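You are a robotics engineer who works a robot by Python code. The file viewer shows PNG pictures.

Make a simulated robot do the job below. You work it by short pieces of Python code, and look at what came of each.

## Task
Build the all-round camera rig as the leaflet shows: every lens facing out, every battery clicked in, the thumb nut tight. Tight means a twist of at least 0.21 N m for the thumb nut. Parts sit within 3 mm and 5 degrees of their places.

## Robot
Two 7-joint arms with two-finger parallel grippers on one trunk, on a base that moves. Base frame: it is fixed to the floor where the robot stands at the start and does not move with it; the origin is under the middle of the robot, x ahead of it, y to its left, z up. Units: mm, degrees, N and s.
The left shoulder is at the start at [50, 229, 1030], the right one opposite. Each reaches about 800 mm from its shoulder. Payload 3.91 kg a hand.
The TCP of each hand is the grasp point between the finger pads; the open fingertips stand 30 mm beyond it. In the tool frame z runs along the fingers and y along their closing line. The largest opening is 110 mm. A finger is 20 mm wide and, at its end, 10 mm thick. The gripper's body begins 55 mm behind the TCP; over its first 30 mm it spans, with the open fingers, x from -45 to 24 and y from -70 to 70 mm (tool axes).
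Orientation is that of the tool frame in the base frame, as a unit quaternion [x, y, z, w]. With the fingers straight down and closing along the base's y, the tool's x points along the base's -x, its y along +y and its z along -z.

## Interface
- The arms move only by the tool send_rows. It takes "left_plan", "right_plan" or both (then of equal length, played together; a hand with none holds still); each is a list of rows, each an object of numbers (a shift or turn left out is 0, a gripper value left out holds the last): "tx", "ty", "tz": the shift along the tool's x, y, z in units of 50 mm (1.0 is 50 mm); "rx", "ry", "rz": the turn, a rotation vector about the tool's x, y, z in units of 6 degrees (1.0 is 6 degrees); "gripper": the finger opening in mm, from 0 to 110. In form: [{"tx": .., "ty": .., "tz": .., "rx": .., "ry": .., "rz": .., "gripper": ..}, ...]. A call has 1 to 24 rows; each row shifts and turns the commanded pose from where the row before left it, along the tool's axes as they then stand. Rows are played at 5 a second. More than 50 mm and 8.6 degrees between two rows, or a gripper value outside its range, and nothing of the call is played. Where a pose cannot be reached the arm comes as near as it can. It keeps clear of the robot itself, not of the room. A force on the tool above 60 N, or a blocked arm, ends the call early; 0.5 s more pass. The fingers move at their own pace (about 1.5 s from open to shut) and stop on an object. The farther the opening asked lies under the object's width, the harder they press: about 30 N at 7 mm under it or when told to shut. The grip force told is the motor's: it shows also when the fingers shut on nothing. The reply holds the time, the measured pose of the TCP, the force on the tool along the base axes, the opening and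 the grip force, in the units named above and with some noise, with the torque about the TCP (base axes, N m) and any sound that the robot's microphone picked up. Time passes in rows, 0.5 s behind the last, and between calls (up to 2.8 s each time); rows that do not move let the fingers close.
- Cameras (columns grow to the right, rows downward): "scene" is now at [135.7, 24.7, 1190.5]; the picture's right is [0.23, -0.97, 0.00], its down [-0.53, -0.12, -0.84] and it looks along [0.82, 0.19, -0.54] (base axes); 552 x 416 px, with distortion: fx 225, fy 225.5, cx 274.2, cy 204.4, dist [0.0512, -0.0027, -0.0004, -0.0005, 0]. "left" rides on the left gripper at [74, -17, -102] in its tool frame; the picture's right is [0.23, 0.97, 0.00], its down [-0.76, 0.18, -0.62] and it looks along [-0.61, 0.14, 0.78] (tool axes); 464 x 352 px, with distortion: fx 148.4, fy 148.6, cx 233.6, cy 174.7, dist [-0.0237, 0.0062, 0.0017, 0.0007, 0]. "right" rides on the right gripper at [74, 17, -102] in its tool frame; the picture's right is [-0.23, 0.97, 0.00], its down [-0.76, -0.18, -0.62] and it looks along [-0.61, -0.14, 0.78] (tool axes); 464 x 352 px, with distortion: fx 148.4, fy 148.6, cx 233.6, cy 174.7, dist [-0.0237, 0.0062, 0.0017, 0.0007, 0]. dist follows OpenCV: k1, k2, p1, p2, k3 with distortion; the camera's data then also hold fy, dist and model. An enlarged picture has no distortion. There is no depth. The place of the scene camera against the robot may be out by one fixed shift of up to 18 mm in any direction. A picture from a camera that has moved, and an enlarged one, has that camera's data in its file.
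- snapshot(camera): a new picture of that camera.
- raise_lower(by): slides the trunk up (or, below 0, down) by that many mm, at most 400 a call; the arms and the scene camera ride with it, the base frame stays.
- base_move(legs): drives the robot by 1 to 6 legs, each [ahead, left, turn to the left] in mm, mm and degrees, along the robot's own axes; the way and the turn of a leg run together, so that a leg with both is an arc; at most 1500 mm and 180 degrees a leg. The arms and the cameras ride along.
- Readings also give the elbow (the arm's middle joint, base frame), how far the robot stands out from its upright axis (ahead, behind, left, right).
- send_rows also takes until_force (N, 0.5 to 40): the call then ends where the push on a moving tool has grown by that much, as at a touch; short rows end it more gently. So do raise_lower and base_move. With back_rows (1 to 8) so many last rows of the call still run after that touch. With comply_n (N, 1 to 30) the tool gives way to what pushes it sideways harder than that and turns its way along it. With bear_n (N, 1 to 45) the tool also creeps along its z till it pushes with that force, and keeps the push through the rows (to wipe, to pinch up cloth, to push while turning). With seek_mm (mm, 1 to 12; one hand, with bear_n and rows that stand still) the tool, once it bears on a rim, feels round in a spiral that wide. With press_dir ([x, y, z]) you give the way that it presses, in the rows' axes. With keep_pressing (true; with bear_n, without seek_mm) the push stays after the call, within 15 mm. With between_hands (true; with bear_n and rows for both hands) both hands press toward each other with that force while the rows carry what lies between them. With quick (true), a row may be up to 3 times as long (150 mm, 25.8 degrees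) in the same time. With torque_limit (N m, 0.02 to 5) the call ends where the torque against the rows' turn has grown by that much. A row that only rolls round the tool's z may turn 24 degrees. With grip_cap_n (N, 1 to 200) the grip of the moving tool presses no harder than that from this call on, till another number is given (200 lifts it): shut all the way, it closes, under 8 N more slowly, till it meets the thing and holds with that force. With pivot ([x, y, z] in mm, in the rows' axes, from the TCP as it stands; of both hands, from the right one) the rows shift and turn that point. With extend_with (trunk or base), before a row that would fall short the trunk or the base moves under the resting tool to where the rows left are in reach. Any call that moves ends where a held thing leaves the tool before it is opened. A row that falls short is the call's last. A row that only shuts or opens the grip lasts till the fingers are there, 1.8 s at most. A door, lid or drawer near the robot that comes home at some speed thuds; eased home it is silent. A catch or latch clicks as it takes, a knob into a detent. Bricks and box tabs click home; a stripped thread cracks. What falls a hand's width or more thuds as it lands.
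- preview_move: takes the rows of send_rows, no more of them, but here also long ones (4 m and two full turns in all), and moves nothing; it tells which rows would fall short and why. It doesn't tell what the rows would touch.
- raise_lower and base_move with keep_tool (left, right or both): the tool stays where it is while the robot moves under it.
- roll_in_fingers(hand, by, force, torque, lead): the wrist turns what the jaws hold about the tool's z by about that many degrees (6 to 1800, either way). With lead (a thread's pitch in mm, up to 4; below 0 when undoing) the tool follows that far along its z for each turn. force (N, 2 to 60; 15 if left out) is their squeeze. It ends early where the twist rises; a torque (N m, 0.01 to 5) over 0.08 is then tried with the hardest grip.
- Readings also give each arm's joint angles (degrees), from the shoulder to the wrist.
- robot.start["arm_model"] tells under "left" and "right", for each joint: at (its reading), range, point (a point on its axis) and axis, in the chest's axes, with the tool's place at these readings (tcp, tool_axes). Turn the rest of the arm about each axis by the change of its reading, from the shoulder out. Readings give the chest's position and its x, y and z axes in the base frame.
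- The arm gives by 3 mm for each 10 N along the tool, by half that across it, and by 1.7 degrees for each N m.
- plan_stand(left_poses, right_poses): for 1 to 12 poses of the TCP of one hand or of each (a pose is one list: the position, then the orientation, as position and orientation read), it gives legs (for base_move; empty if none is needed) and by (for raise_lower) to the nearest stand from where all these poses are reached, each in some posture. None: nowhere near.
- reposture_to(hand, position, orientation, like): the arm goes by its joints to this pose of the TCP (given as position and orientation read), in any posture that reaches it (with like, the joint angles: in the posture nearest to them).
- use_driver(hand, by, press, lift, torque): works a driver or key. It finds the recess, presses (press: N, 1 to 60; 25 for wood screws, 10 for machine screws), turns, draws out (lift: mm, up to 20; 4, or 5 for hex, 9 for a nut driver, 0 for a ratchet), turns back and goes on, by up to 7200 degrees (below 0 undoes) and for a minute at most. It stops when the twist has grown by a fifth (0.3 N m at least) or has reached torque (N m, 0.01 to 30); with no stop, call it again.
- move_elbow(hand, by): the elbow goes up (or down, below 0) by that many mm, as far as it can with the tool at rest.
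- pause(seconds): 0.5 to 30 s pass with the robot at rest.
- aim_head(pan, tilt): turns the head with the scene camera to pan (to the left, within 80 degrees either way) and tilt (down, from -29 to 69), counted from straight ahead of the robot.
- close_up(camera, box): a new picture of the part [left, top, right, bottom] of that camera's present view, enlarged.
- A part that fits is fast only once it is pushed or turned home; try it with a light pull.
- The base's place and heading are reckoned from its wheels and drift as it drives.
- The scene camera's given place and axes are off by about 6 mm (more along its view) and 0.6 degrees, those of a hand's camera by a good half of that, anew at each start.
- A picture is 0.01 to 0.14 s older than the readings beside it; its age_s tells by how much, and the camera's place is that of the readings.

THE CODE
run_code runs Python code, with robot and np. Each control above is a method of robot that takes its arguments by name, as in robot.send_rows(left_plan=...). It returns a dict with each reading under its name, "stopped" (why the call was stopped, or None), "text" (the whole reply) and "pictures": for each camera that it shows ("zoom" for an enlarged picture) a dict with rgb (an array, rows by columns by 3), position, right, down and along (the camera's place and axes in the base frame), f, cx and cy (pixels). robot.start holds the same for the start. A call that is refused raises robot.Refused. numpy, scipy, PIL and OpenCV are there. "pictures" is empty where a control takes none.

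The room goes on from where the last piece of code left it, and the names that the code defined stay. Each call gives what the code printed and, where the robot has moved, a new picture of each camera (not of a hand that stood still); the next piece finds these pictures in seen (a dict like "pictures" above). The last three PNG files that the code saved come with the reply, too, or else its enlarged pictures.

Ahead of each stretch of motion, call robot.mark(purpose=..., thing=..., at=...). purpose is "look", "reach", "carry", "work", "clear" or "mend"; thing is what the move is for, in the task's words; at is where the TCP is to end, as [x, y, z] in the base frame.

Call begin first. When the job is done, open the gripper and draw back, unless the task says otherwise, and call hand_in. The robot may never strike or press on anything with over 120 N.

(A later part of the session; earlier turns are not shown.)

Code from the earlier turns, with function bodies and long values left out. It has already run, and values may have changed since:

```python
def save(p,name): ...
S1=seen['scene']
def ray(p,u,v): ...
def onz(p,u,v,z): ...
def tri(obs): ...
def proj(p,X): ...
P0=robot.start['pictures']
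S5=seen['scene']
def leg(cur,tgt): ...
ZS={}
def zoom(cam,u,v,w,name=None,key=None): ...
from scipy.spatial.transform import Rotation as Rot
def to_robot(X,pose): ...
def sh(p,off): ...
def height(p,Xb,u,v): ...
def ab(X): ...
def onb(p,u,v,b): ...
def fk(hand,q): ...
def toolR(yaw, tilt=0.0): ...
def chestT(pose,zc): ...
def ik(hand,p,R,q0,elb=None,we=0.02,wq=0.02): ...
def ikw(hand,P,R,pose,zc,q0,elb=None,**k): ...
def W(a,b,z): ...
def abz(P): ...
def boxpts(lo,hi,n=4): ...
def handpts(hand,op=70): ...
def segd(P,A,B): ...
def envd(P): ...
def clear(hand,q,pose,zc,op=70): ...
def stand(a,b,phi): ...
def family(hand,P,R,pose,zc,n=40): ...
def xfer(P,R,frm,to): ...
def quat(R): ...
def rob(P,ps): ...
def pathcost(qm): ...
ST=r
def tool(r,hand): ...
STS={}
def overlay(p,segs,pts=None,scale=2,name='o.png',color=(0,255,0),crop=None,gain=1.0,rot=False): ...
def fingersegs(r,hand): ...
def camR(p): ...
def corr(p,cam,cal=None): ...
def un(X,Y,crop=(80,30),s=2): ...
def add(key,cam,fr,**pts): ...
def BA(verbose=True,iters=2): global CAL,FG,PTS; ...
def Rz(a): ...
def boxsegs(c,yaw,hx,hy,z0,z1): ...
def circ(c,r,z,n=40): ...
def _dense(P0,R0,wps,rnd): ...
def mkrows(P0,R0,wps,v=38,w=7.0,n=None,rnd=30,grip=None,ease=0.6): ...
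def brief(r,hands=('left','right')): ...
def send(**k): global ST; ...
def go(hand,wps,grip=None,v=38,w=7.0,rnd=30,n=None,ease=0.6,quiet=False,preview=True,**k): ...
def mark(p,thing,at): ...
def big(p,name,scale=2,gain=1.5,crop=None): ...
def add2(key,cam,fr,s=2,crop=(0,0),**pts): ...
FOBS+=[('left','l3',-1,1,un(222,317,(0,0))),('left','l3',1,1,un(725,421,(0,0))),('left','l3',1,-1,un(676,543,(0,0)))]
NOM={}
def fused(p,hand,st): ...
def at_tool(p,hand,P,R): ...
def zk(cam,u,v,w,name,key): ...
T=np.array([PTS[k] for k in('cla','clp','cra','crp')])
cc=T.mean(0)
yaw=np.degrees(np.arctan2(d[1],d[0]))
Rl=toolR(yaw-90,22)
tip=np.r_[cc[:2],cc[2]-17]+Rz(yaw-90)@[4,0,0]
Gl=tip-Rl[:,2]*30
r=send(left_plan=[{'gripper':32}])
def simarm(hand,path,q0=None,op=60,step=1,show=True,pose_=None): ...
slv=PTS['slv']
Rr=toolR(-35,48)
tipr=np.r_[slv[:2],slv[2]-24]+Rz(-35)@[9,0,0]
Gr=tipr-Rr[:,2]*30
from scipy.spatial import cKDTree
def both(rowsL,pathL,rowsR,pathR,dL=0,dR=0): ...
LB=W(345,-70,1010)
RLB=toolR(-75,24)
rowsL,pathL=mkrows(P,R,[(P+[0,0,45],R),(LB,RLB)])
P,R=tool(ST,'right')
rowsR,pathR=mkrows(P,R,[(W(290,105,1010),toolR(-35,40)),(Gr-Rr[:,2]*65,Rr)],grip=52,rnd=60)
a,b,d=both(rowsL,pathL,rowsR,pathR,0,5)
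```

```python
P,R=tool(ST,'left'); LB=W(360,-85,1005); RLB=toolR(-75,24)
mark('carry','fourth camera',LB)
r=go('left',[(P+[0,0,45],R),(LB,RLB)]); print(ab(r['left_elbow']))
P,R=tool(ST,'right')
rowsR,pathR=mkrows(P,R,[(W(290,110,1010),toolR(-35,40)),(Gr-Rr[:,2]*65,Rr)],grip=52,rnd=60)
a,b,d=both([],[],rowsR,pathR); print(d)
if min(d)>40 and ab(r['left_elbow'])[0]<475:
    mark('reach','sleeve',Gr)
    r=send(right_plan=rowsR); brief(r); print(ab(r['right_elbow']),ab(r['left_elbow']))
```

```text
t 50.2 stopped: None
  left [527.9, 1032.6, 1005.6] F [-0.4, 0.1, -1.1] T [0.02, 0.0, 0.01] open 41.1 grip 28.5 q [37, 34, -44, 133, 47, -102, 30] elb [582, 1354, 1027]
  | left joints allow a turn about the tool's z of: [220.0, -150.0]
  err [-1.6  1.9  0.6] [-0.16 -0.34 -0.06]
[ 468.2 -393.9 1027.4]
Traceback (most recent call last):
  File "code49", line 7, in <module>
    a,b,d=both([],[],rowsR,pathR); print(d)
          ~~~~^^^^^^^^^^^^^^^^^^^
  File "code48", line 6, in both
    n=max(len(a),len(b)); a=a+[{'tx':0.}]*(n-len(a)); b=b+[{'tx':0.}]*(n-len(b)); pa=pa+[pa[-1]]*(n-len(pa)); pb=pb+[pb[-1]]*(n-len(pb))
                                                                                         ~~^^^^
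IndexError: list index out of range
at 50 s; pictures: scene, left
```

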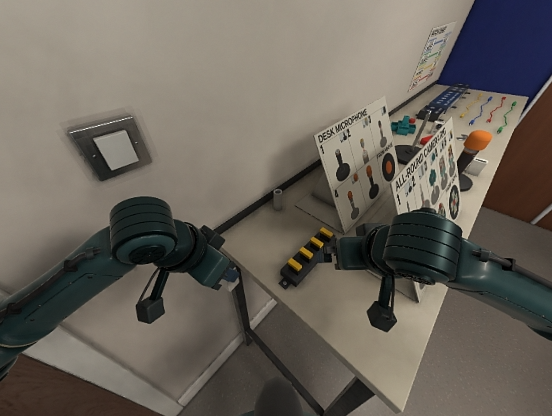

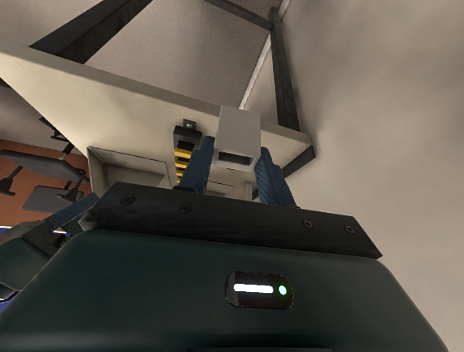

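```python
a,b,d=both([],[],rowsR,pathR,1,0); print(d)
if min(d)>40:
    mark('reach','sleeve',Gr)
    r=send(right_plan=rowsR); brief(r); print(ab(r['right_elbow']),ab(r['left_elbow']))
    big(zk('right',232,150,130,None,'r5'),'a.png'); big(zk('scene',280,205,92,None,'s5'),'b.png')
```

```text
[107, 86, 68, 59, 64, 64, 64, 73, 75]
t 52.5 stopped: None
  left [528.0, 1032.1, 1005.3] F [0.3, -0.6, -1.0] T [0.03, -0.05, 0.02] open 41.1 grip 28.6 q [36, 34, -44, 133, 47, -102, 30] elb [582, 1354, 1027]
  right [656.8, 781.2, 973.9] F [0.2, 0.2, 0.1] T [0.0, 0.03, -0.01] open 52.1 grip 0.0 q [57, 9, -64, 76, 14, -70, 58] elb [255, 782, 1070]
  | right joints allow a turn about the tool's z of: [150.0, -280.0]
[  46.1  112.1 1070.2] [ 468.2 -393.9 1027.4]
at 52 s; pictures: scene, right, a.png, b.png
```

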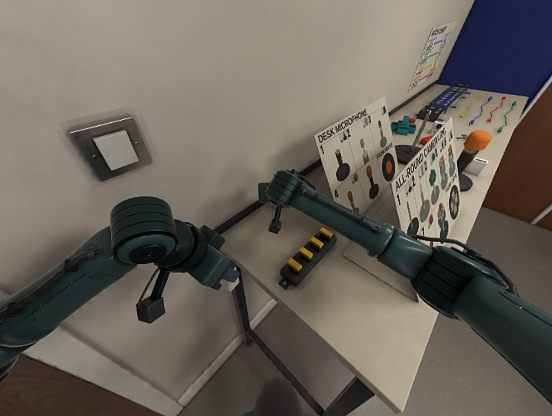

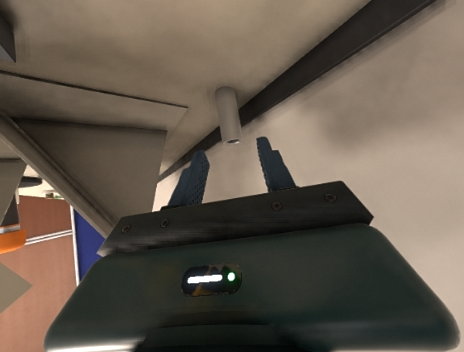

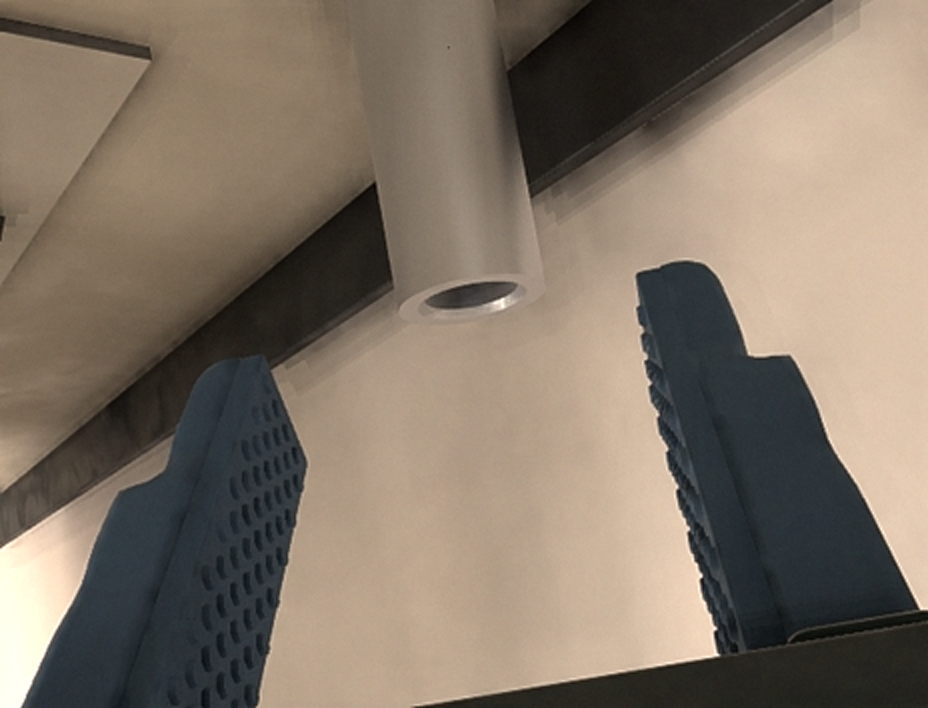

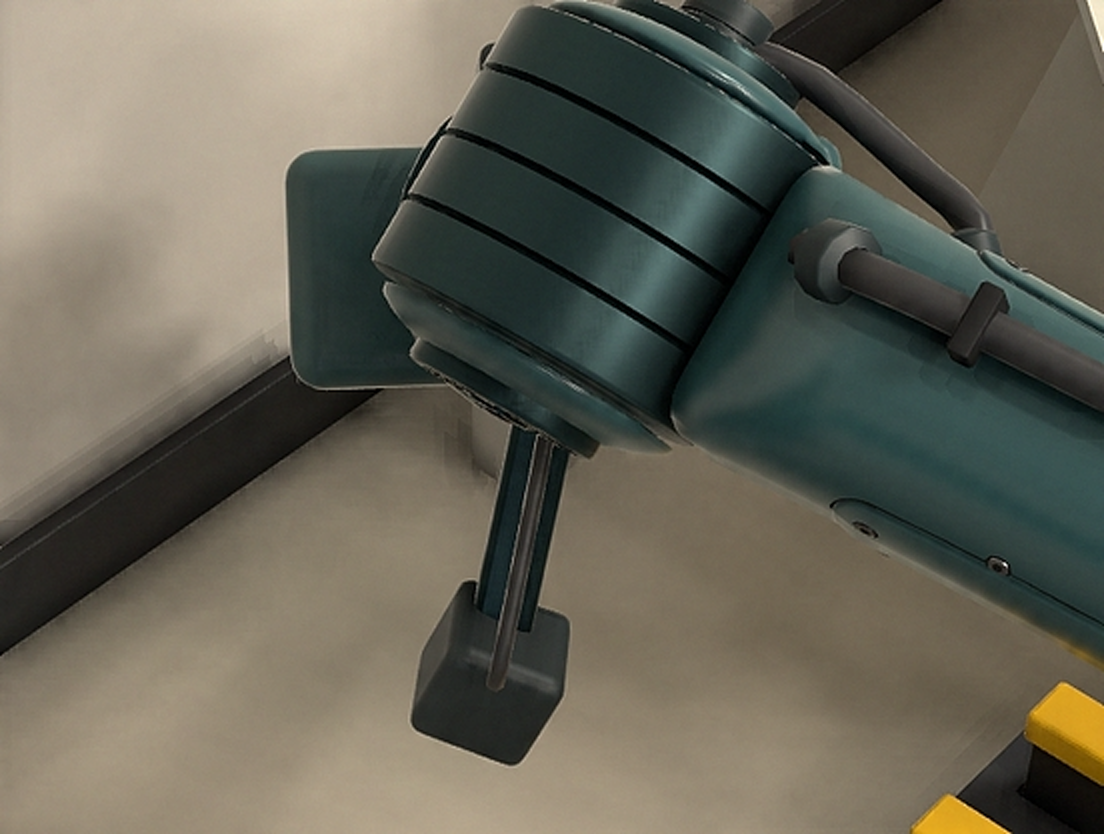

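```python
add2('r5','right',1,slv=(470,298),foot=(151,59))
FOBS+=[('right','r5',-1,1,un(263,354,(0,0))),('right','r5',-1,-1,un(307,462,(0,0))),('right','r5',1,1,un(636,272,(0,0)))]
STS['r5']=('right',{**ST,'right_position':ZS['r5']['tool'][0],'right_orientation':Rot.from_matrix(ZS['r5']['tool'][1]).as_quat()})
BA(); slv=PTS['slv']; print(slv,ab(slv),PTS['cb'],PTS['bna'])
zz=zk('right',228,115,100,None,'r5b')
_=overlay(corr(zz,'right'),[circ(slv,13.5,slv[2]),circ(slv,13.5,861.5)],scale=2,gain=1.3)
p=corr(ZS['r5'],'right')
for uv in [(377,182),(508,68),(585,0),(0,490)]: print('rail foot',ab(onz(p,*un(*uv,(0,0)),861.5)))
for uv in [(535,195),(830,0)]:
    for zt in (880,890): print('rail top',ab(onz(p,*un(*uv,(0,0)),zt)))
```

```text
left [-1.98  1.04  2.94 -0.15 -0.02  0.6 ] +- [0.43 0.67 0.8  0.16 0.14 0.1 ]
right [ 1.96  0.77 -2.72  0.2   0.2   0.12] +- [0.5  0.68 0.9  0.18 0.16 0.13]
scene [-0.6  -0.89  1.3   0.67 -0.08 -0.2 ] +- [2.49 2.22 1.76 0.18 0.22 0.12]
finger [-0.18  0.96 -0.32] frames [-3.5  0.4  0.1  0.  -0.  -0. ]
rms 0.75
[709.44833466 744.16272197 929.82124475] [487.5 228.5 929.8] [625.08867491 814.04843889 860.43933486] [460.40968001 885.6335599  860.69941989]
rail foot [533.3 319.3 861.5]
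rail foot [532.2 255.9 861.5]
rail foot [531.4 227.5 861.5]
rail foot [526.3 775.9 861.5]
rail top [556.3 280.  880. ]
rail top [538.7 261.4 890. ]
rail top [556.6 187.  880. ]
rail top [539. 177. 890.]
at 52 s; pictures: o.png
```

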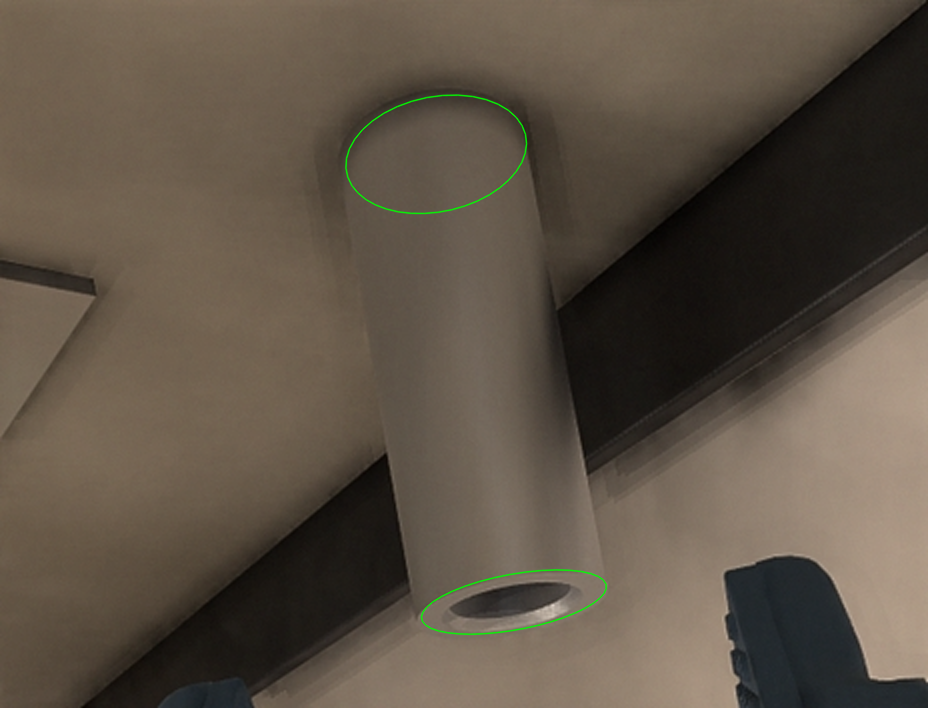

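```python
sl=np.r_[slv[:2]+Rz(-35)[:2,:2]@[0,-0.5],slv[2]]
tipr=np.r_[sl[:2],sl[2]-24]+Rz(-35)@[8,0,0]; Gr=tipr-Rr[:,2]*30
mark('reach','sleeve',Gr)
r=go('right',[(Gr,Rr)],v=18,ease=1,grip=46)
if not r['stopped'] and np.linalg.norm(r['right_wrist_force'])<3:
    r=send(right_plan=[{'gripper':18}]); brief(r,('right',))
zz=zk('right',228,135,110,None,'r6'); big(zz,'a.png',gain=1.3)
```

```text
t 54.1 stopped: None
  right [698.4, 753.9, 922.4] F [0.3, 0.2, -0.1] T [-0.04, -0.03, 0.03] open 46.0 grip 0.1 q [58, 1, -64, 53, 13, -55, 55] elb [284, 813, 1072]
  | right joints allow a turn about the tool's z of: [150.0, -270.0]
  err [ 0.9  1.9 -3.5] [ 0.33 -0.13 -0.13]
t 54.9 stopped: None
  right [698.4, 753.9, 922.5] F [-0.5, -1.3, -0.8] T [0.04, -0.01, 0.03] open 27.2 grip 27.5 q [58, 1, -64, 53, 13, -55, 55] elb [284, 813, 1072]
  | right joints allow a turn about the tool's z of: [150.0, -270.0]
at 55 s; pictures: scene, right, a.png
```

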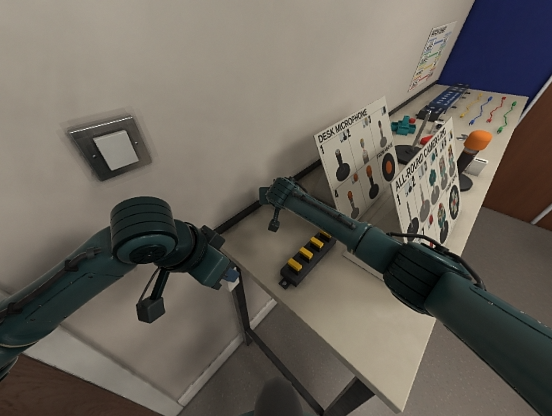

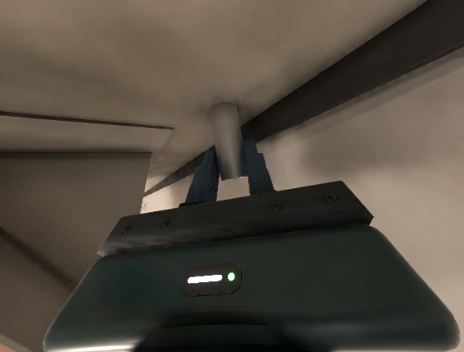

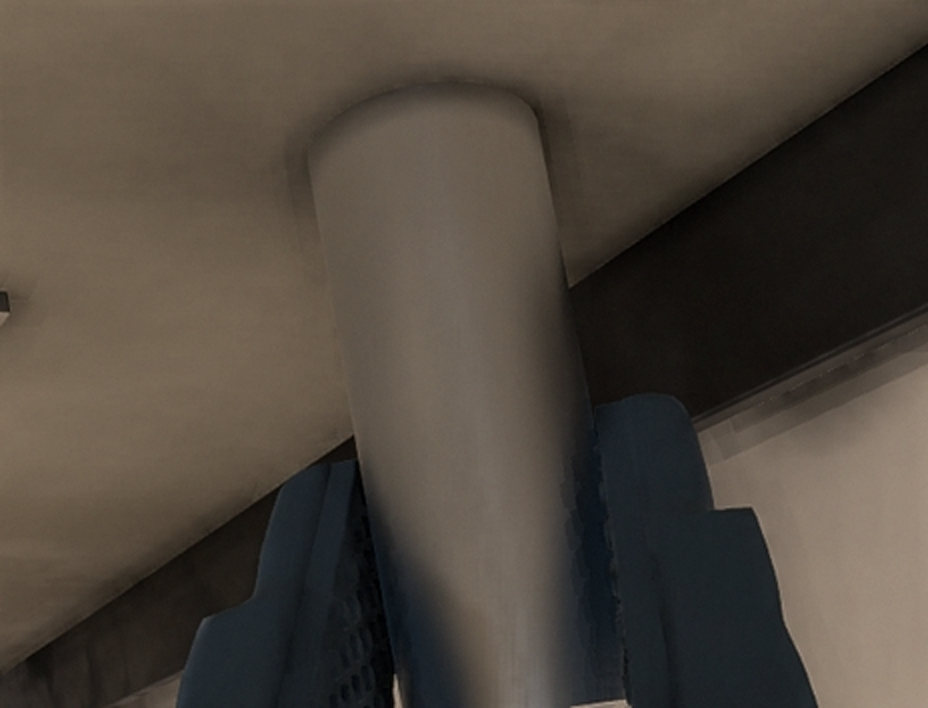

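```python
ZT=860.5
Pf,Rf=ZS['r6']['tool']; Pf=(2*Pf+Gr)/3
SLV_T=Rf.T@(np.r_[sl[:2],ZT]-Pf); SLV_AX=Rf.T@[0,0,1.]; print('sleeve bottom in tool',SLV_T,SLV_AX)
p=corr(ZS['r6'],'right'); Pq,Rq=ZS['r6']['tool']; Bq=Pq+Rq@np.r_[SLV_T[0],0,SLV_T[2]]
_=overlay(p,[circ(Bq,13.8,Bq[2]),circ(Bq,13.8,Bq[2]+69.5)],scale=2,gain=1.3)
s0=corr(P0['scene'],'scene'); s1=corr(S1,'scene'); s5=corr(S5,'scene')
print('corner',onz(s1,101,201,ZT),onz(s5,80,224,ZT),'edge',ab(onz(s0,0,292,ZT)),ab(onz(s0,276,300,ZT)),ab(onz(s0,551,313,ZT)))
for n,(u,v,zz_) in dict(post=(296,199,ZT+18),mic=(256,244,ZT+16),cradle=(376,178,ZT+28),tray=(369,212,ZT+15),cam3=(426,190,ZT+57),cam2=(279,163,ZT+57),cam1=(317,243,ZT+57),cross=(467,244,ZT+10),nut=(422,182,ZT+20),leaf1=(173,268,ZT),leaf2=(233,207,ZT)).items(): print(n,ab(onz(s0,u,v,zz_)))
print('post top',height(s0,onz(s0,296,199,ZT+18),300,131),'mic top',height(s0,onz(s0,256,244,ZT+16),253,165))
```

```text
sleeve bottom in tool [37.21615224 -1.95736128 53.0287097 ] [-0.74195576  0.00635053 -0.67041877]
corner [220.02043027 877.70456304 860.5       ] [196.00523713 884.5696229  860.5       ] edge [ 28.6 377.8 860.5] [ 30.  827.4 860.5] [  41.7 1240.8  860.5]
post [324.6 866.7 878.5]
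mic [143.3 780.7 876.5]
cradle [ 447.6 1112.9  888.5]
tray [ 277.4 1045.7  875.5]
cam3 [ 321.2 1185.3  917.5]
cam2 [480.9 814.2 917.5]
cam1 [107.5 896.5 917.5]
cross [ 179.  1209.6  870.5]
nut [ 442.9 1246.   880.5]
leaf1 [ 87.2 630.6 860.5]
leaf2 [302.5 697.7 860.5]
post top [ 659.77809542   88.11870855 1057.54716505] mic top [ 467.095287    138.62002249 1047.99925466]
at 55 s; pictures: o.png
```

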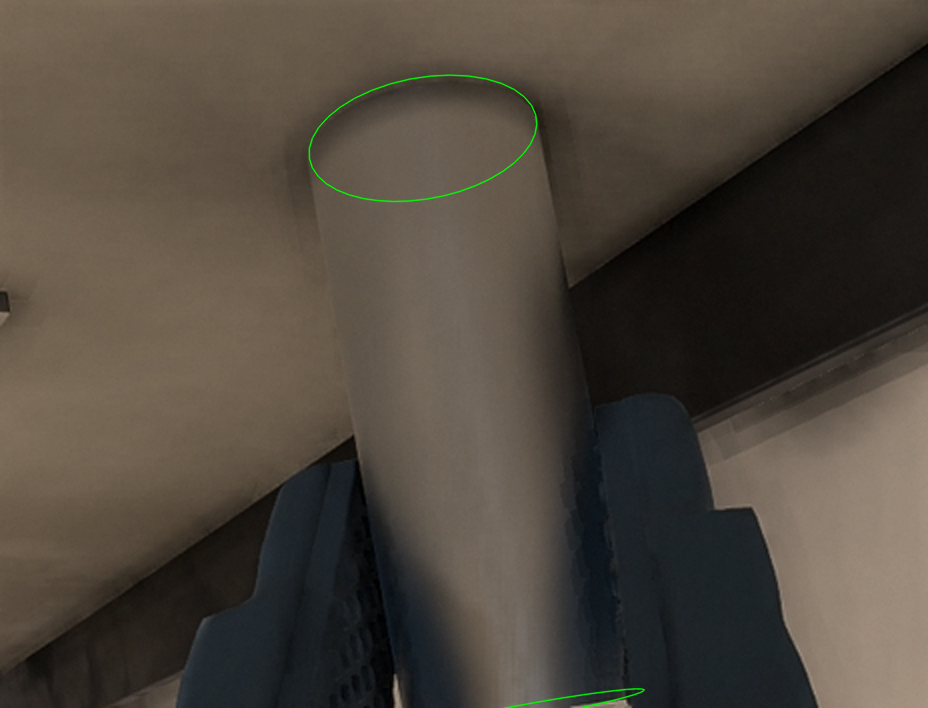

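```python
P,R=tool(ST,'right'); RB=W(300,95,1060)
rowsR,pathR=mkrows(P,R,[(P+[0,0,25]-R[:,2]*25,R),(RB,R)],rnd=40); q=simarm('right',pathR,step=2,op=30)
a,b,d=both([],[],rowsR,pathR,1,0); print(d)
w0=ST['robot x, y, heading']; w1=stand(-330,-250,58)
for s in np.linspace(0,1,5):
    ps=np.array(w0)*(1-s)+np.array(w1)*s; print(clear('right',q,ps,1230,30),clear('left',ST['left_joint angles'],ps,1230,42))
```

```text
right [473.8 212.5 936.6] [ 58   3 -64  58  14 -58  55] 0.0 {'wall': (28, 113), 'leaf1': (142, 62), 'leaf2': (30, 112)} [  74.   93. 1073.]
right [437.1 185.5 980.4] [ 56  10 -63  78  14 -71  57] 0.0 {'wall': (65, 150), 'leaf1': (121, 60), 'leaf2': (54, 147)} [  40.  115. 1068.]
right [ 386.   151.7 1010.1] [ 54  17 -62  97  14 -83  60] 0.0 {'wall': (116, 201), 'leaf1': (105, 73), 'leaf2': (100, 200)} [   5.  129. 1061.]
right [ 334.9  118.  1039.8] [ 52  22 -61 113  15 -94  63] 0.0 {'wall': (167, 252), 'leaf1': (94, 97), 'leaf2': (127, 259)} [ -19.  138. 1058.]
right [ 300.   95. 1060.] [  52   24  -60  123   16 -102   64] 0.0 {'wall': (202, 287), 'leaf1': (90, 106), 'leaf2': (160, 301)} [ -29.  142. 1059.]
[100, 93, 83, 70, 63, 54, 47, 50, 51]
({'wall': (202, 287), 'leaf1': (90, 105), 'leaf2': (160, 301)}, array([ -29.,  142., 1058.])) ({'wall': (113, 11), 'leaf1': (291, 357), 'leaf2': (347, 397)}, array([ 466., -397., 1026.]))
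({'wall': (269, 357), 'leaf1': (79, 150), 'leaf2': (193, 342)}, array([ -89.,  156., 1058.])) ({'wall': (188, 108), 'leaf1': (283, 343), 'leaf2': (363, 425)}, array([ 369., -416., 1026.]))
({'wall': (334, 428), 'leaf1': (99, 193), 'leaf2': (236, 389)}, array([-148.,  169., 1058.])) ({'wall': (266, 208), 'leaf1': (292, 346), 'leaf2': (390, 463)}, array([ 269., -433., 1026.]))
({'wall': (401, 500), 'leaf1': (113, 241), 'leaf2': (286, 441)}, array([-208.,  179., 1058.])) ({'wall': (346, 310), 'leaf1': (309, 368), 'leaf2': (426, 509)}, array([ 167., -451., 1026.]))
({'wall': (470, 574), 'leaf1': (149, 292), 'leaf2': (341, 496)}, array([-267.,  187., 1058.])) ({'wall': (427, 414), 'leaf1': (330, 403), 'leaf2': (470, 562)}, array([  63., -467., 1026.]))
at 55 s; pictures: none, as the robot has not moved
```

```python
mark('carry','sleeve',RB)
r=send(right_plan=rowsR); brief(r,('right',))
assert not r['stopped'] and r['right_opening']>25
mark('carry','sleeve and fourth camera',W(240,900,1160))
r=ST=robot.base_move(legs=[leg(r['robot x, y, heading'],w1)]); brief(r,()); cur=r['robot x, y, heading']; print(cur)
SR=stand(-200,1000,90)
Rr_=toolR(cur[2]+30,48); PRc=rob([440,100,1100],cur)-Rr_@SLV_T
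Rl_=toolR(cur[2]-10,24); PLc=rob([430,310,1215],cur)
P,R=tool(ST,'left'); rowsL,pathL=mkrows(P,R,[(PLc,Rl_)]); qL=simarm('left',pathL,step=3)
P,R=tool(ST,'right'); rowsR,pathR=mkrows(P,R,[(PRc,Rr_)]); qR=simarm('right',pathR,step=3)
a,b,d=both(rowsL,pathL,rowsR,pathR,0,2); print(d); print(robot.preview_move(left_plan=a,right_plan=b)['text'])
```

```text
t 57.1 stopped: None
  right [500.5, 843.4, 1059.5] F [-0.1, 0.2, -0.8] T [0.0, 0.04, -0.01] open 27.2 grip 27.7 q [52, 24, -61, 123, 17, -102, 65] elb [185, 736, 1062]
  | right joints allow a turn about the tool's z of: [130.0, -310.0]
t 60.0 stopped: stopped in leg 1: the held thing left the tool; the commanded pose is now the measured one
  | heard: thud
  | stopped in leg 1: the held thing left the tool; the commanded pose is now the measured one
[21.5, 1147.4, -31.2]
left [ 234.7 -122.3 1016.6] [  38   34  -43  134   49 -104   31] 0.0 {'wall': (236, 171), 'leaf1': (301, 359), 'leaf2': (395, 463)} [ 306. -436. 1030.]
left [ 295.5 -163.  1086.4] [  44   41  -29  133   62 -112   34] 0.0 {'wall': (176, 145), 'leaf1': (336, 416), 'leaf2': (422, 496)} [ 332. -457. 1068.]
left [ 358.3 -205.  1158.3] [  55   52  -25  126   75 -113   36] 0.0 {'wall': (116, 121), 'leaf1': (396, 484), 'leaf2': (454, 541)} [ 356. -493. 1133.]
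left [ 407.7 -238.1 1215. ] [  69   60  -30  116   82 -113   35] 0.0 {'wall': (69, 115), 'leaf1': (457, 542), 'leaf2': (483, 582)} [ 362. -521. 1186.]
right [ 193.7   57.8 1067.4] [  53   23  -61  124   18 -102   64] 0.0 {'wall': (303, 407), 'leaf1': (104, 181), 'leaf2': (236, 389)} [-122.  154. 1063.]
right [ 232.   -17.3 1120.2] [  61   11  -60  121   26 -104   58] 0.0 {'wall': (270, 385), 'leaf1': (180, 146), 'leaf2': (287, 355)} [ -56.  130. 1089.]
right [ 263.1  -78.3 1163.1] [  67    2  -59  115   32 -102   53] 0.0 {'wall': (245, 362), 'leaf1': (239, 136), 'leaf2': (338, 341)} [  -9.  101. 1118.]
[52, 61, 74, 75, 71, 64, 64, 71, 85, 98]
every row is in reach
at 60 s; pictures: scene, right, left
```

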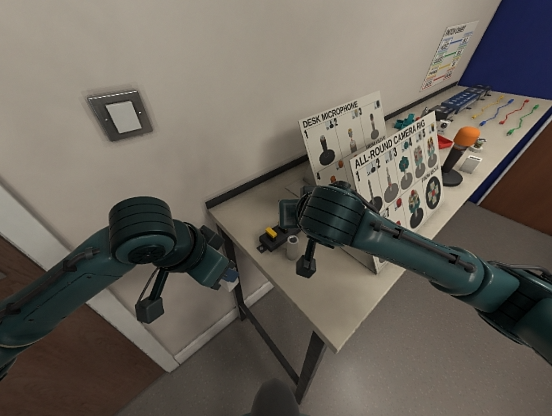

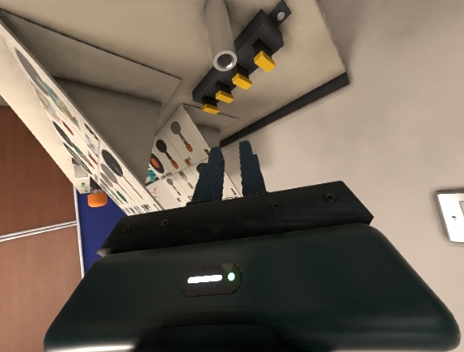

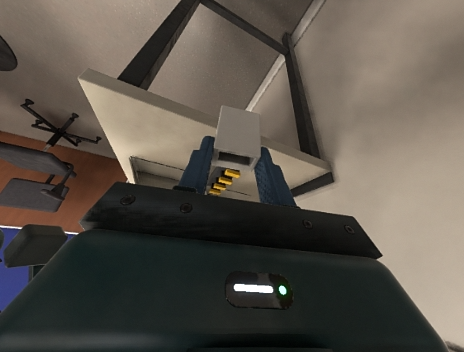

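```python
print(ST['text'])
big(zk('right',224,45,130,None,'r7'),'a.png',gain=1.2); big(zk('scene',285,240,92,None,'s7'),'b.png',gain=1.2); big(zk('right',232,165,110,None,'r7f'),'c.png',gain=1.8)
```

```text
t: 60.0
left_position: [391.3, 1037.8, 1005.7]
left_orientation: [0.551, 0.808, -0.117, 0.173]
left_wrist_force: [-0.1, -0.5, -0.6]
left_ft_torque: [0.02, 0.01, -0.02]
left_opening: 41.1
left_finger_force: 28.5
left_joint angles: [36.5, 34.3, -44.1, 133.2, 47.0, -102.2, 30.0]
left_elbow: [409.5, 1363.5, 1029.8]
right_position: [386.6, 848.6, 1059.2]
right_orientation: [0.226, 0.886, -0.097, 0.393]
right_wrist_force: [-0.6, 1.2, -0.1]
right_ft_torque: [-0.02, 0.01, 0.01]
right_opening: 18.0
right_finger_force: 0.0
right_joint angles: [52.5, 23.6, -61.3, 123.3, 16.7, -101.6, 65.2]
right_elbow: [86.4, 706.9, 1059.7]
trunk travel left (down, up): [-450.0, 53.0]
robot x, y, heading: [21.5, 1147.4, -31.2]
stands out: [499.0, 295.0, 464.0, 404.0]
chest position: [18.4, 1144.4, 1229.9]
chest axes: [[0.8525, -0.5228, 0.0002], [0.5228, 0.8525, 0.0002], [-0.0002, -0.0001, 1.0]]
head pan, tilt: [0.0, 42.1]
heard: thud
stopped in leg 1: the held thing left the tool; the commanded pose is now the measured one
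at 60 s; pictures: a.png, b.png, c.png
```

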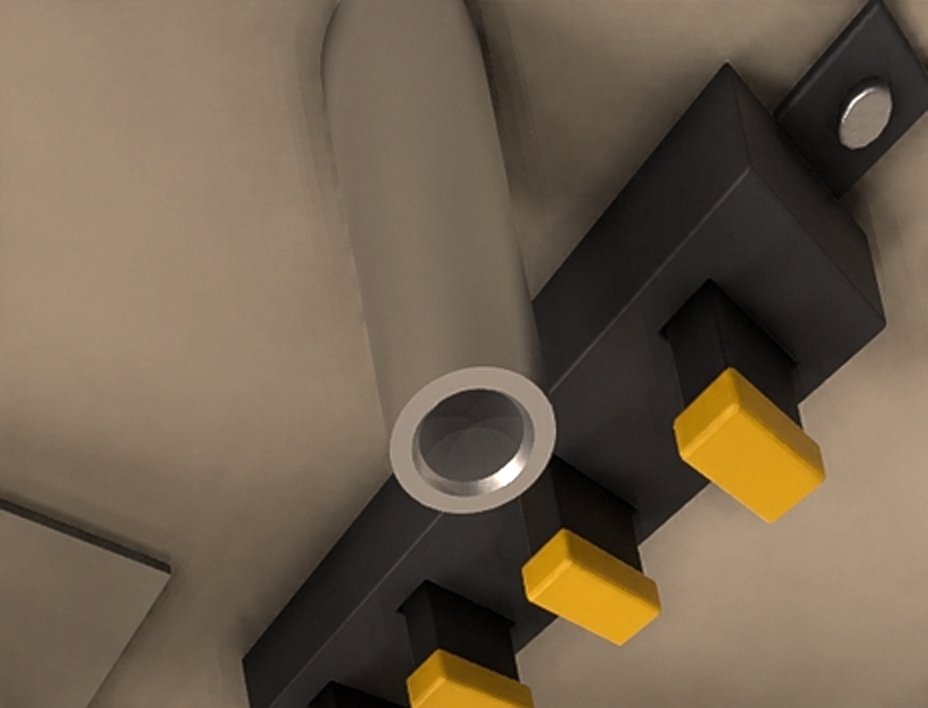

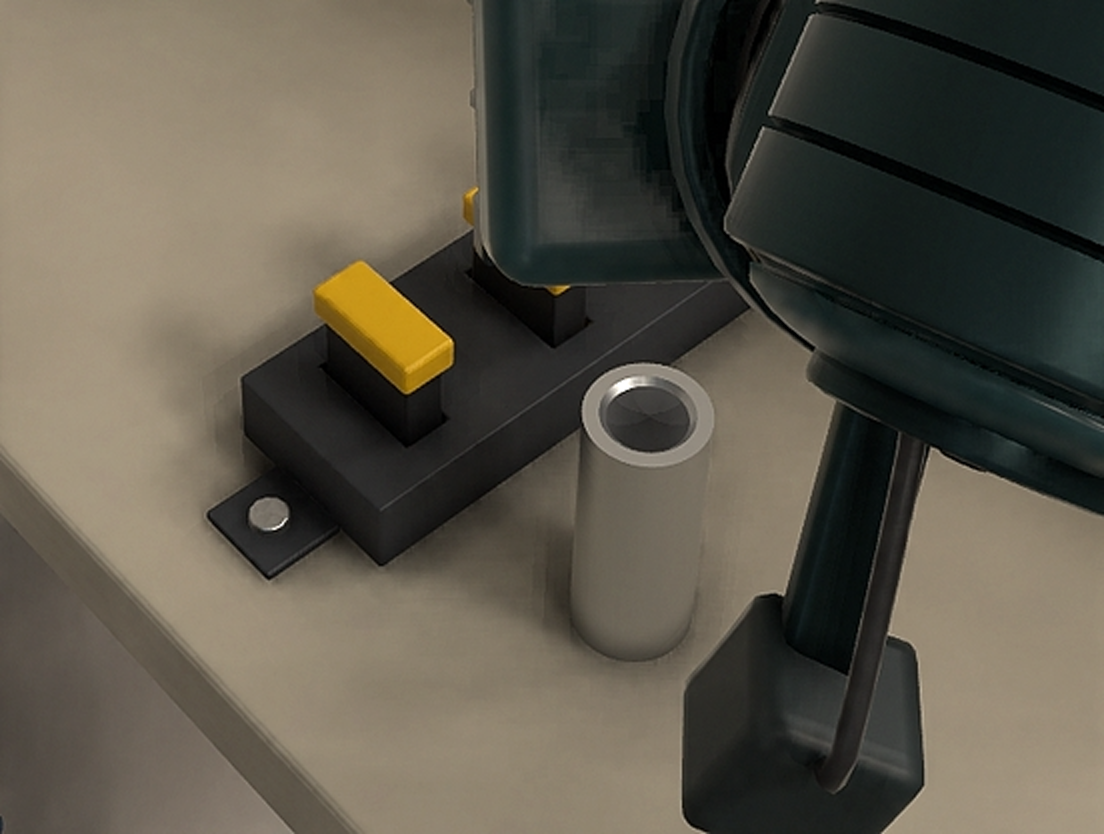

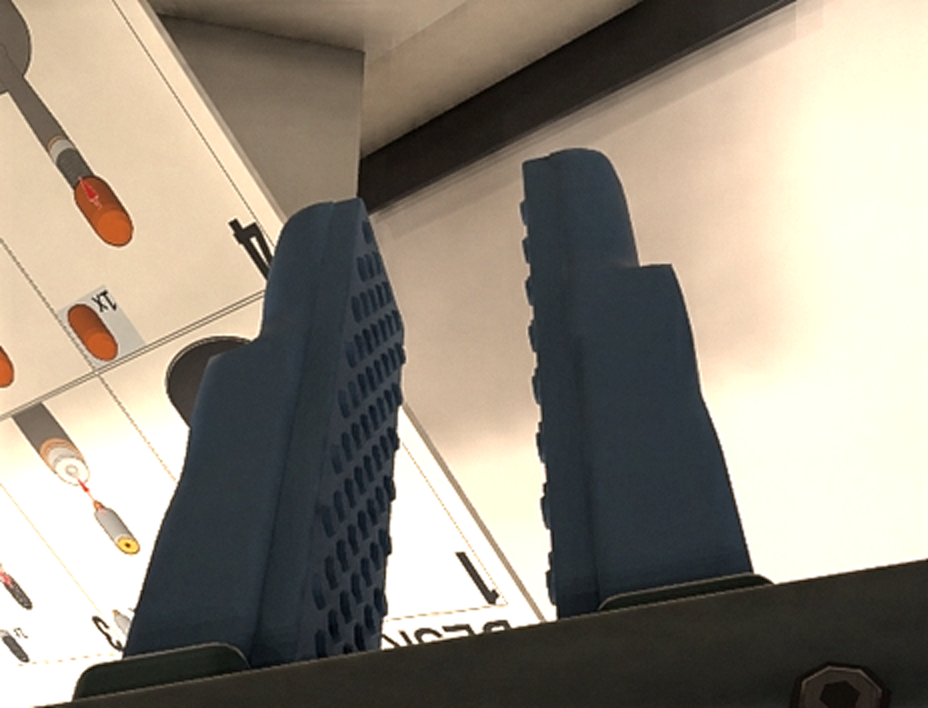

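```python
def C(key): return corr(ZS[key],ZS[key]['cam'])
def u2(X,Y,s=2,crop=(0,0)): return un(X,Y,crop,s)
X,e=tri([(C('r7'),*u2(474,440)),(C('s7'),*u2(647,414))]); print(X,e)
X=onz(C('r7'),*u2(474,440),930); print(X,ab(X), 'screw',onz(C('r7'),*u2(866,116),865),PTS['screw'])
sl=X
AZ=0.; Rr=toolR(AZ,52)
Gr=np.r_[sl[:2],sl[2]-19]-Rr[:,2]*10
P,R=tool(ST,'right'); pre=Gr-Rr[:,2]*55
rowsR,pathR=mkrows(P,R,[(pre+[-15,0,50],Rr),(pre,Rr)],grip=52); simarm('right',pathR,step=2,op=52)
a,b,d=both([],[],rowsR,pathR,1,0); print(d); print(robot.preview_move(right_plan=rowsR)['text'])
```

```text
[420.85211325 842.14810922 927.17522013] [0.5, 0.5]
[418.30115486 843.16222161 930.        ] [217.9  80.4 930. ] screw [481.85685322 901.22337935 865.        ] [483.38520019 902.40845155 864.92835632]
right [ 184.    69.5 1053. ] [ 51  27 -61 126  18 -98  64] 0.0 {'wall': (315, 419), 'leaf1': (97, 191), 'leaf2': (229, 383)} [-146.  161. 1059.]
right [ 168.4   69.2 1027.1] [ 46  37 -62 130  20 -81  56] 0.0 {'wall': (335, 453), 'leaf1': (91, 190), 'leaf2': (225, 378)} [-204.  175. 1059.]
right [158.3  69.4 999.3] [ 43  46 -63 129  23 -62  47] 0.0 {'wall': (351, 476), 'leaf1': (79, 170), 'leaf2': (219, 364)} [-251.  182. 1069.]
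right [167.5  71.5 951. ] [ 38  44 -66 123  17 -56  47] 0.0 {'wall': (342, 467), 'leaf1': (74, 148), 'leaf2': (200, 338)} [-253.  170. 1051.]
[51, 54, 66, 74, 79, 82, 85]
every row is in reach
at 60 s; pictures: scene
```

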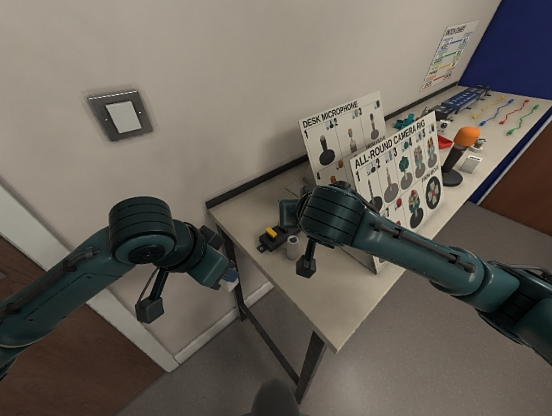

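```python
mark('mend','sleeve',Gr)
r=send(right_plan=rowsR); brief(r,('right',))
zz=zk('right',228,125,120,None,'r8')
_=overlay(C('r8'),[circ(sl,13.8,ZT),circ(sl,13.8,930)],scale=2,gain=1.3)
```

```text
t 61.8 stopped: None
  right [368.5, 841.7, 950.3] F [0.4, 0.2, -0.2] T [0.04, -0.01, 0.0] open 51.9 grip 0.0 q [39, 43, -66, 122, 17, -56, 47] elb [-29, 672, 1049]
  | right joints allow a turn about the tool's z of: [170.0, -300.0]
at 62 s; pictures: scene, right, o.png
```

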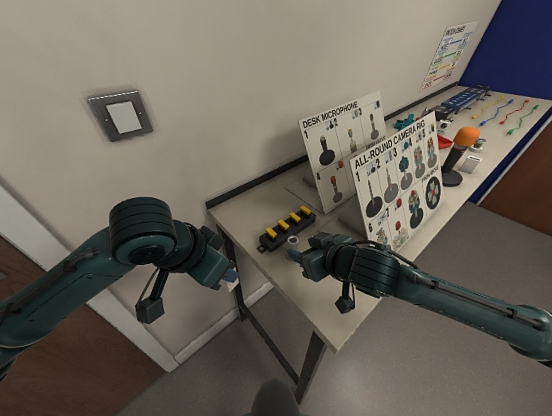

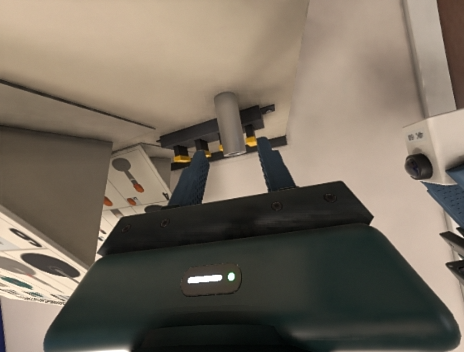

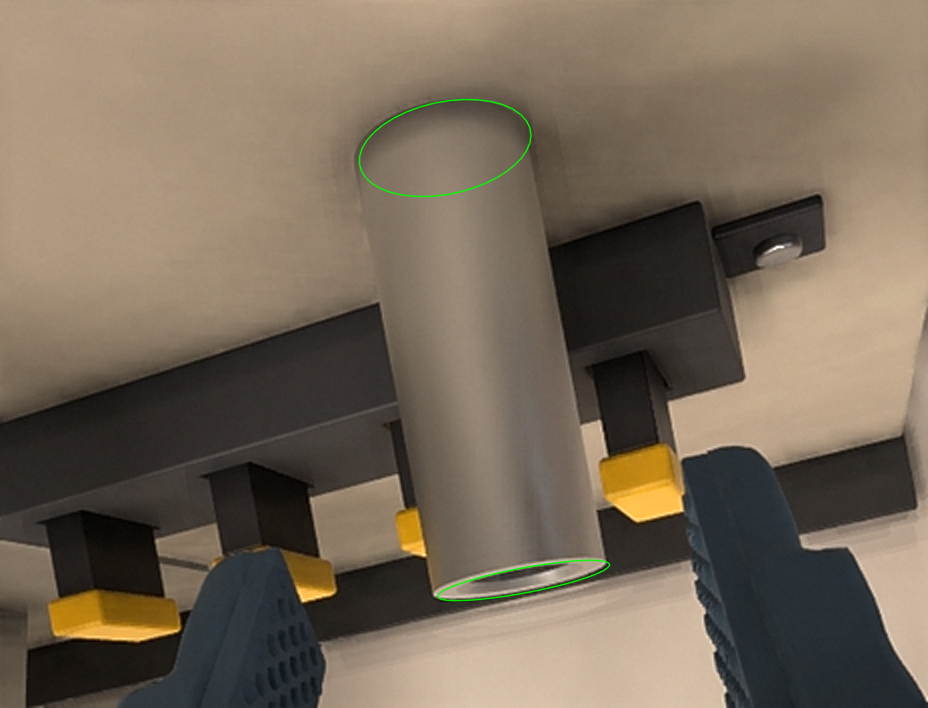

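```python
mark('mend','sleeve',Gr)
r=go('right',[(Gr+[0,-0.4,0],Rr)],v=18,ease=1)
r=send(right_plan=[{'gripper':0}]); brief(r,('right',))
zz=zk('right',228,140,120,None,'r9'); Pf,Rf=zz['tool']
Rf=Rot.from_matrix([Rf,Rr]).mean().as_matrix()
SLV_T=Rf.T@(np.r_[sl[:2],ZT]-(Pf+Gr)/2); SLV_T[1]=0; SLV_AX=Rf.T@[0,0,1.]; print(SLV_T,SLV_AX)
Bq=Pf+zz['tool'][1]@SLV_T
_=overlay(C('r9'),[circ(Bq,13.8,Bq[2]),circ(Bq,13.8,Bq[2]+69.5)],scale=2,gain=1.3)
```

```text
t 63.1 stopped: None
  right [407.3, 843.8, 918.1] F [-0.2, -0.3, 0.4] T [-0.02, -0.04, 0.02] open 51.9 grip 0.1 q [39, 36, -67, 110, 16, -51, 45] elb [0, 692, 1033]
  | right joints allow a turn about the tool's z of: [150.0, -300.0]
  err [-3.1  1.   0.9] [ 0.31 -0.21 -0.11]
t 63.9 stopped: None
  right [407.1, 843.8, 918.3] F [-0.1, -0.5, 0.9] T [-0.04, -0.03, 0.02] open 27.2 grip 30.6 q [39, 36, -67, 110, 16, -51, 45] elb [-1, 692, 1034]
  | right joints allow a turn about the tool's z of: [150.0, -300.0]
[39.31937219  0.         42.22675161] [-0.78905812  0.00189936 -0.61431562]
at 64 s; pictures: scene, right, o.png
```

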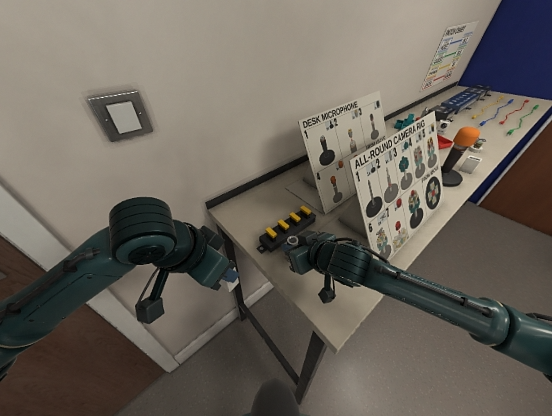

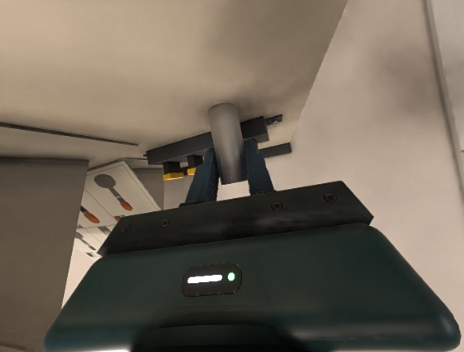

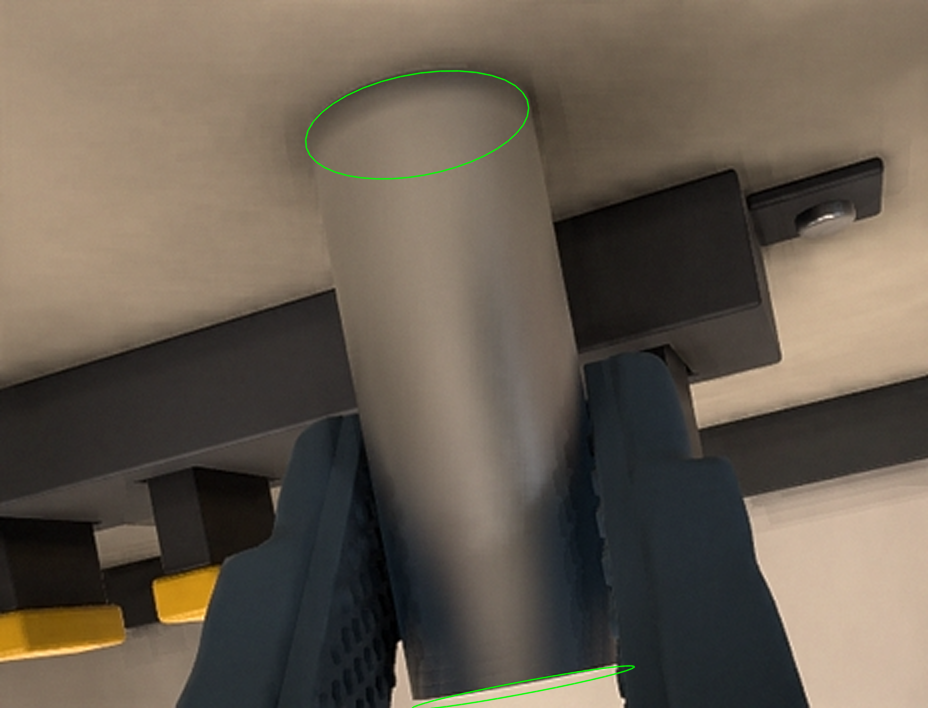

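```python
cur=ST['robot x, y, heading']
Rr_=toolR(cur[2]+31,52); PRc=rob([440,90,1100],cur)-Rr_@SLV_T
Rl_=toolR(cur[2]-10,24); PLc=rob([420,300,1215],cur)
P,R=tool(ST,'left'); rowsL,pathL=mkrows(P,R,[(PLc,Rl_)],grip=0); qL=simarm('left',pathL,step=3)
P,R=tool(ST,'right'); rowsR,pathR=mkrows(P,R,[(P+[0,0,110],R),(PRc,Rr_)],rnd=60); qR=simarm('right',pathR,step=3)
a,b,d=both(rowsL,pathL,rowsR,pathR,0,1); print(d); pv=robot.preview_move(left_plan=a,right_plan=b)['text']; print(pv)
if min(d)>45 and 'every row is in reach' in pv:
    mark('carry','sleeve and fourth camera',PRc)
    r=send(left_plan=a,right_plan=b); brief(r); print(ab(r['left_elbow']),ab(r['right_elbow']))
    zz=zk('right',228,140,120,None,'r10'); Pf,Rf=zz['tool']; Bq=Pf+Rf@SLV_T
    _=overlay(C('r10'),[circ(Bq,13.8,Bq[2]),circ(Bq,13.8,Bq[2]+69.5)],scale=2,gain=1.3)
```

```text
left [ 235.2 -123.2 1017.9] [  38   34  -43  134   49 -104   31] 0.0 {'wall': (236, 171), 'leaf1': (302, 360), 'leaf2': (395, 464)} [ 306. -437. 1031.]
left [ 298.6 -168.8 1096.8] [  45   41  -28  134   64 -113   36] 0.0 {'wall': (173, 142), 'leaf1': (342, 424), 'leaf2': (428, 503)} [ 335. -457. 1074.]
left [ 363.9 -215.8 1178. ] [  60   55  -27  125   79 -113   38] 0.0 {'wall': (111, 117), 'leaf1': (412, 500), 'leaf2': (464, 555)} [ 360. -503. 1154.]
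left [ 393.6 -237.2 1215. ] [  69   60  -31  119   83 -113   38] 0.0 {'wall': (84, 115), 'leaf1': (451, 537), 'leaf2': (483, 583)} [ 362. -522. 1189.]
right [207.   77.8 934.2] [ 40  38 -66 113  17 -53  45] 0.0 {'wall': (301, 428), 'leaf1': (71, 121), 'leaf2': (171, 301)} [-220.  161. 1039.]
right [ 212.8   62.3 1032.5] [ 50  36 -63 122  28 -68  45] 0.0 {'wall': (295, 422), 'leaf1': (83, 156), 'leaf2': (204, 343)} [-187.  179. 1070.]
right [ 239.2   -8.2 1104.4] [ 60  21 -63 123  30 -86  51] 0.0 {'wall': (269, 395), 'leaf1': (159, 172), 'leaf2': (271, 380)} [ -98.  159. 1091.]
right [ 261.4  -67.6 1157. ] [ 68   7 -63 118  31 -96  55] 0.0 {'wall': (247, 373), 'leaf1': (225, 141), 'leaf2': (328, 348)} [ -28.  124. 1123.]
[84, 103, 129, 152, 160, 163, 166, 164, 146, 116, 102]
every row is in reach
t 66.6 stopped: None
  left [538.9, 1185.9, 1216.9] F [0.3, 0.2, -0.9] T [0.04, 0.03, 0.01] open 41.1 grip 28.9 q [79, 66, -43, 118, 88, -106, 37] elb [437, 1480, 1216]
  right [438.3, 995.6, 1155.6] F [0.3, 0.2, -1.4] T [0.02, -0.01, 0.0] open 27.1 grip 30.1 q [68, 6, -63, 116, 31, -95, 54] elb [184, 762, 1124]
  | left joints allow a turn about the tool's z of: [210.0, -130.0]
  | right joints allow a turn about the tool's z of: [130.0, -310.0]
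[ 347.4 -543.5 1216.2] [ -26.9  120.1 1123.7]
at 67 s; pictures: scene, right, left, o.png
```

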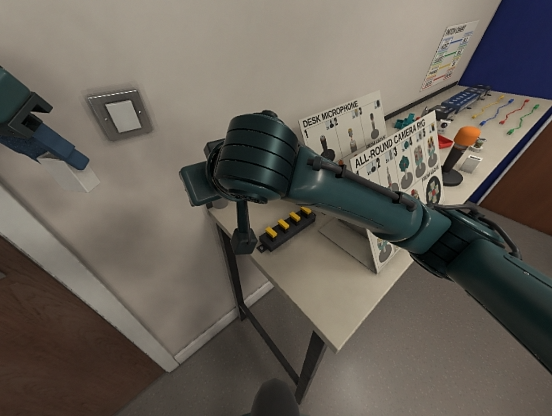

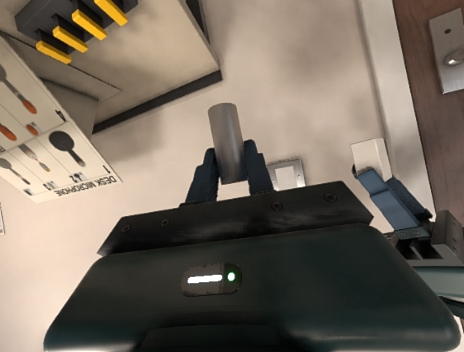

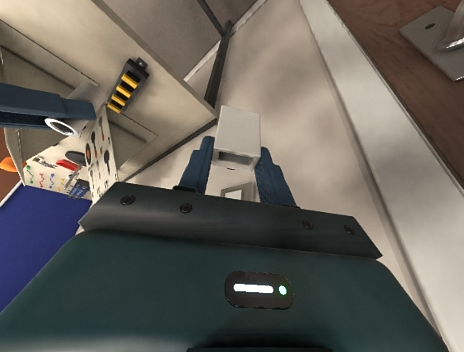

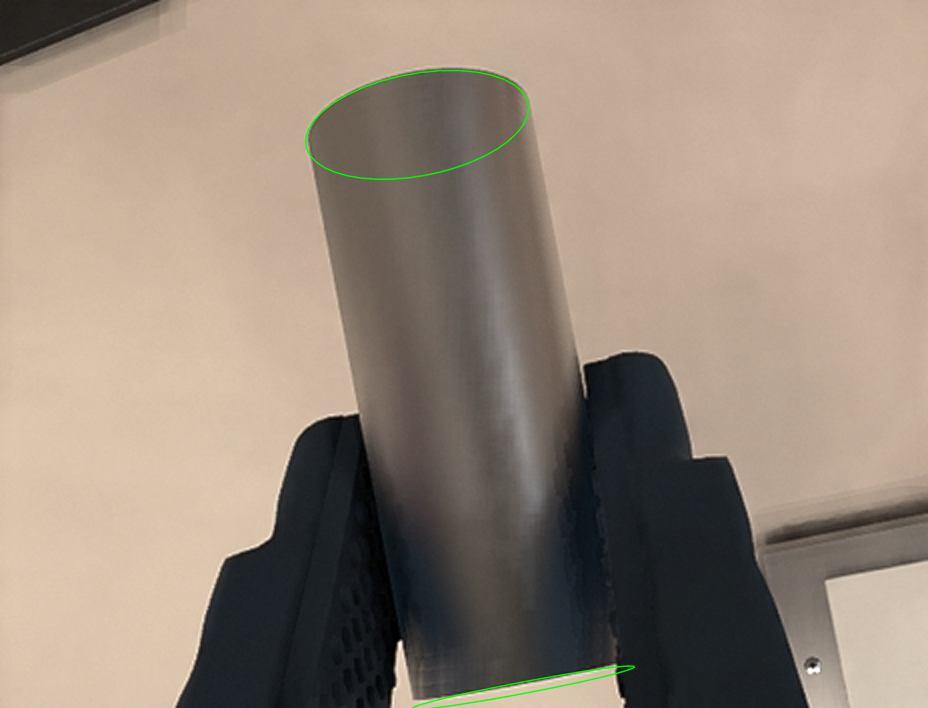

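```python
w=[ST['robot x, y, heading'],stand(-350,-170,64),stand(-390,720,86),stand(-290,1000,90)]
legs=[leg(w[i],w[i+1]) for i in range(3)]; print(legs)
mark('carry','sleeve and fourth camera',W(150,910,1156))
r=ST=robot.base_move(legs=legs); brief(r); print(r['robot x, y, heading'],ab(r['robot x, y, heading'][:2]))
```

```text
[[-126.6, -226.3, 15.2], [192.9, -875.4, 22.0], [109.7, -276.4, 4.0]]
t 79.2 stopped: None
  left [417.2, 203.0, 1218.1] F [0.5, -0.2, -0.1] T [-0.02, -0.01, 0.02] open 41.1 grip 28.3 q [79, 66, -43, 118, 88, -106, 37] elb [157, 367, 1214]
  right [463.0, -8.1, 1158.2] F [0.4, 0.4, -0.4] T [0.01, 0.05, 0.04] open 27.1 grip 29.7 q [68, 6, -63, 116, 31, -95, 54] elb [418, -354, 1123]
[45.6, -164.4, 8.4] [-324.1 1007.9    0. ]
at 79 s; pictures: scene, right, left
```

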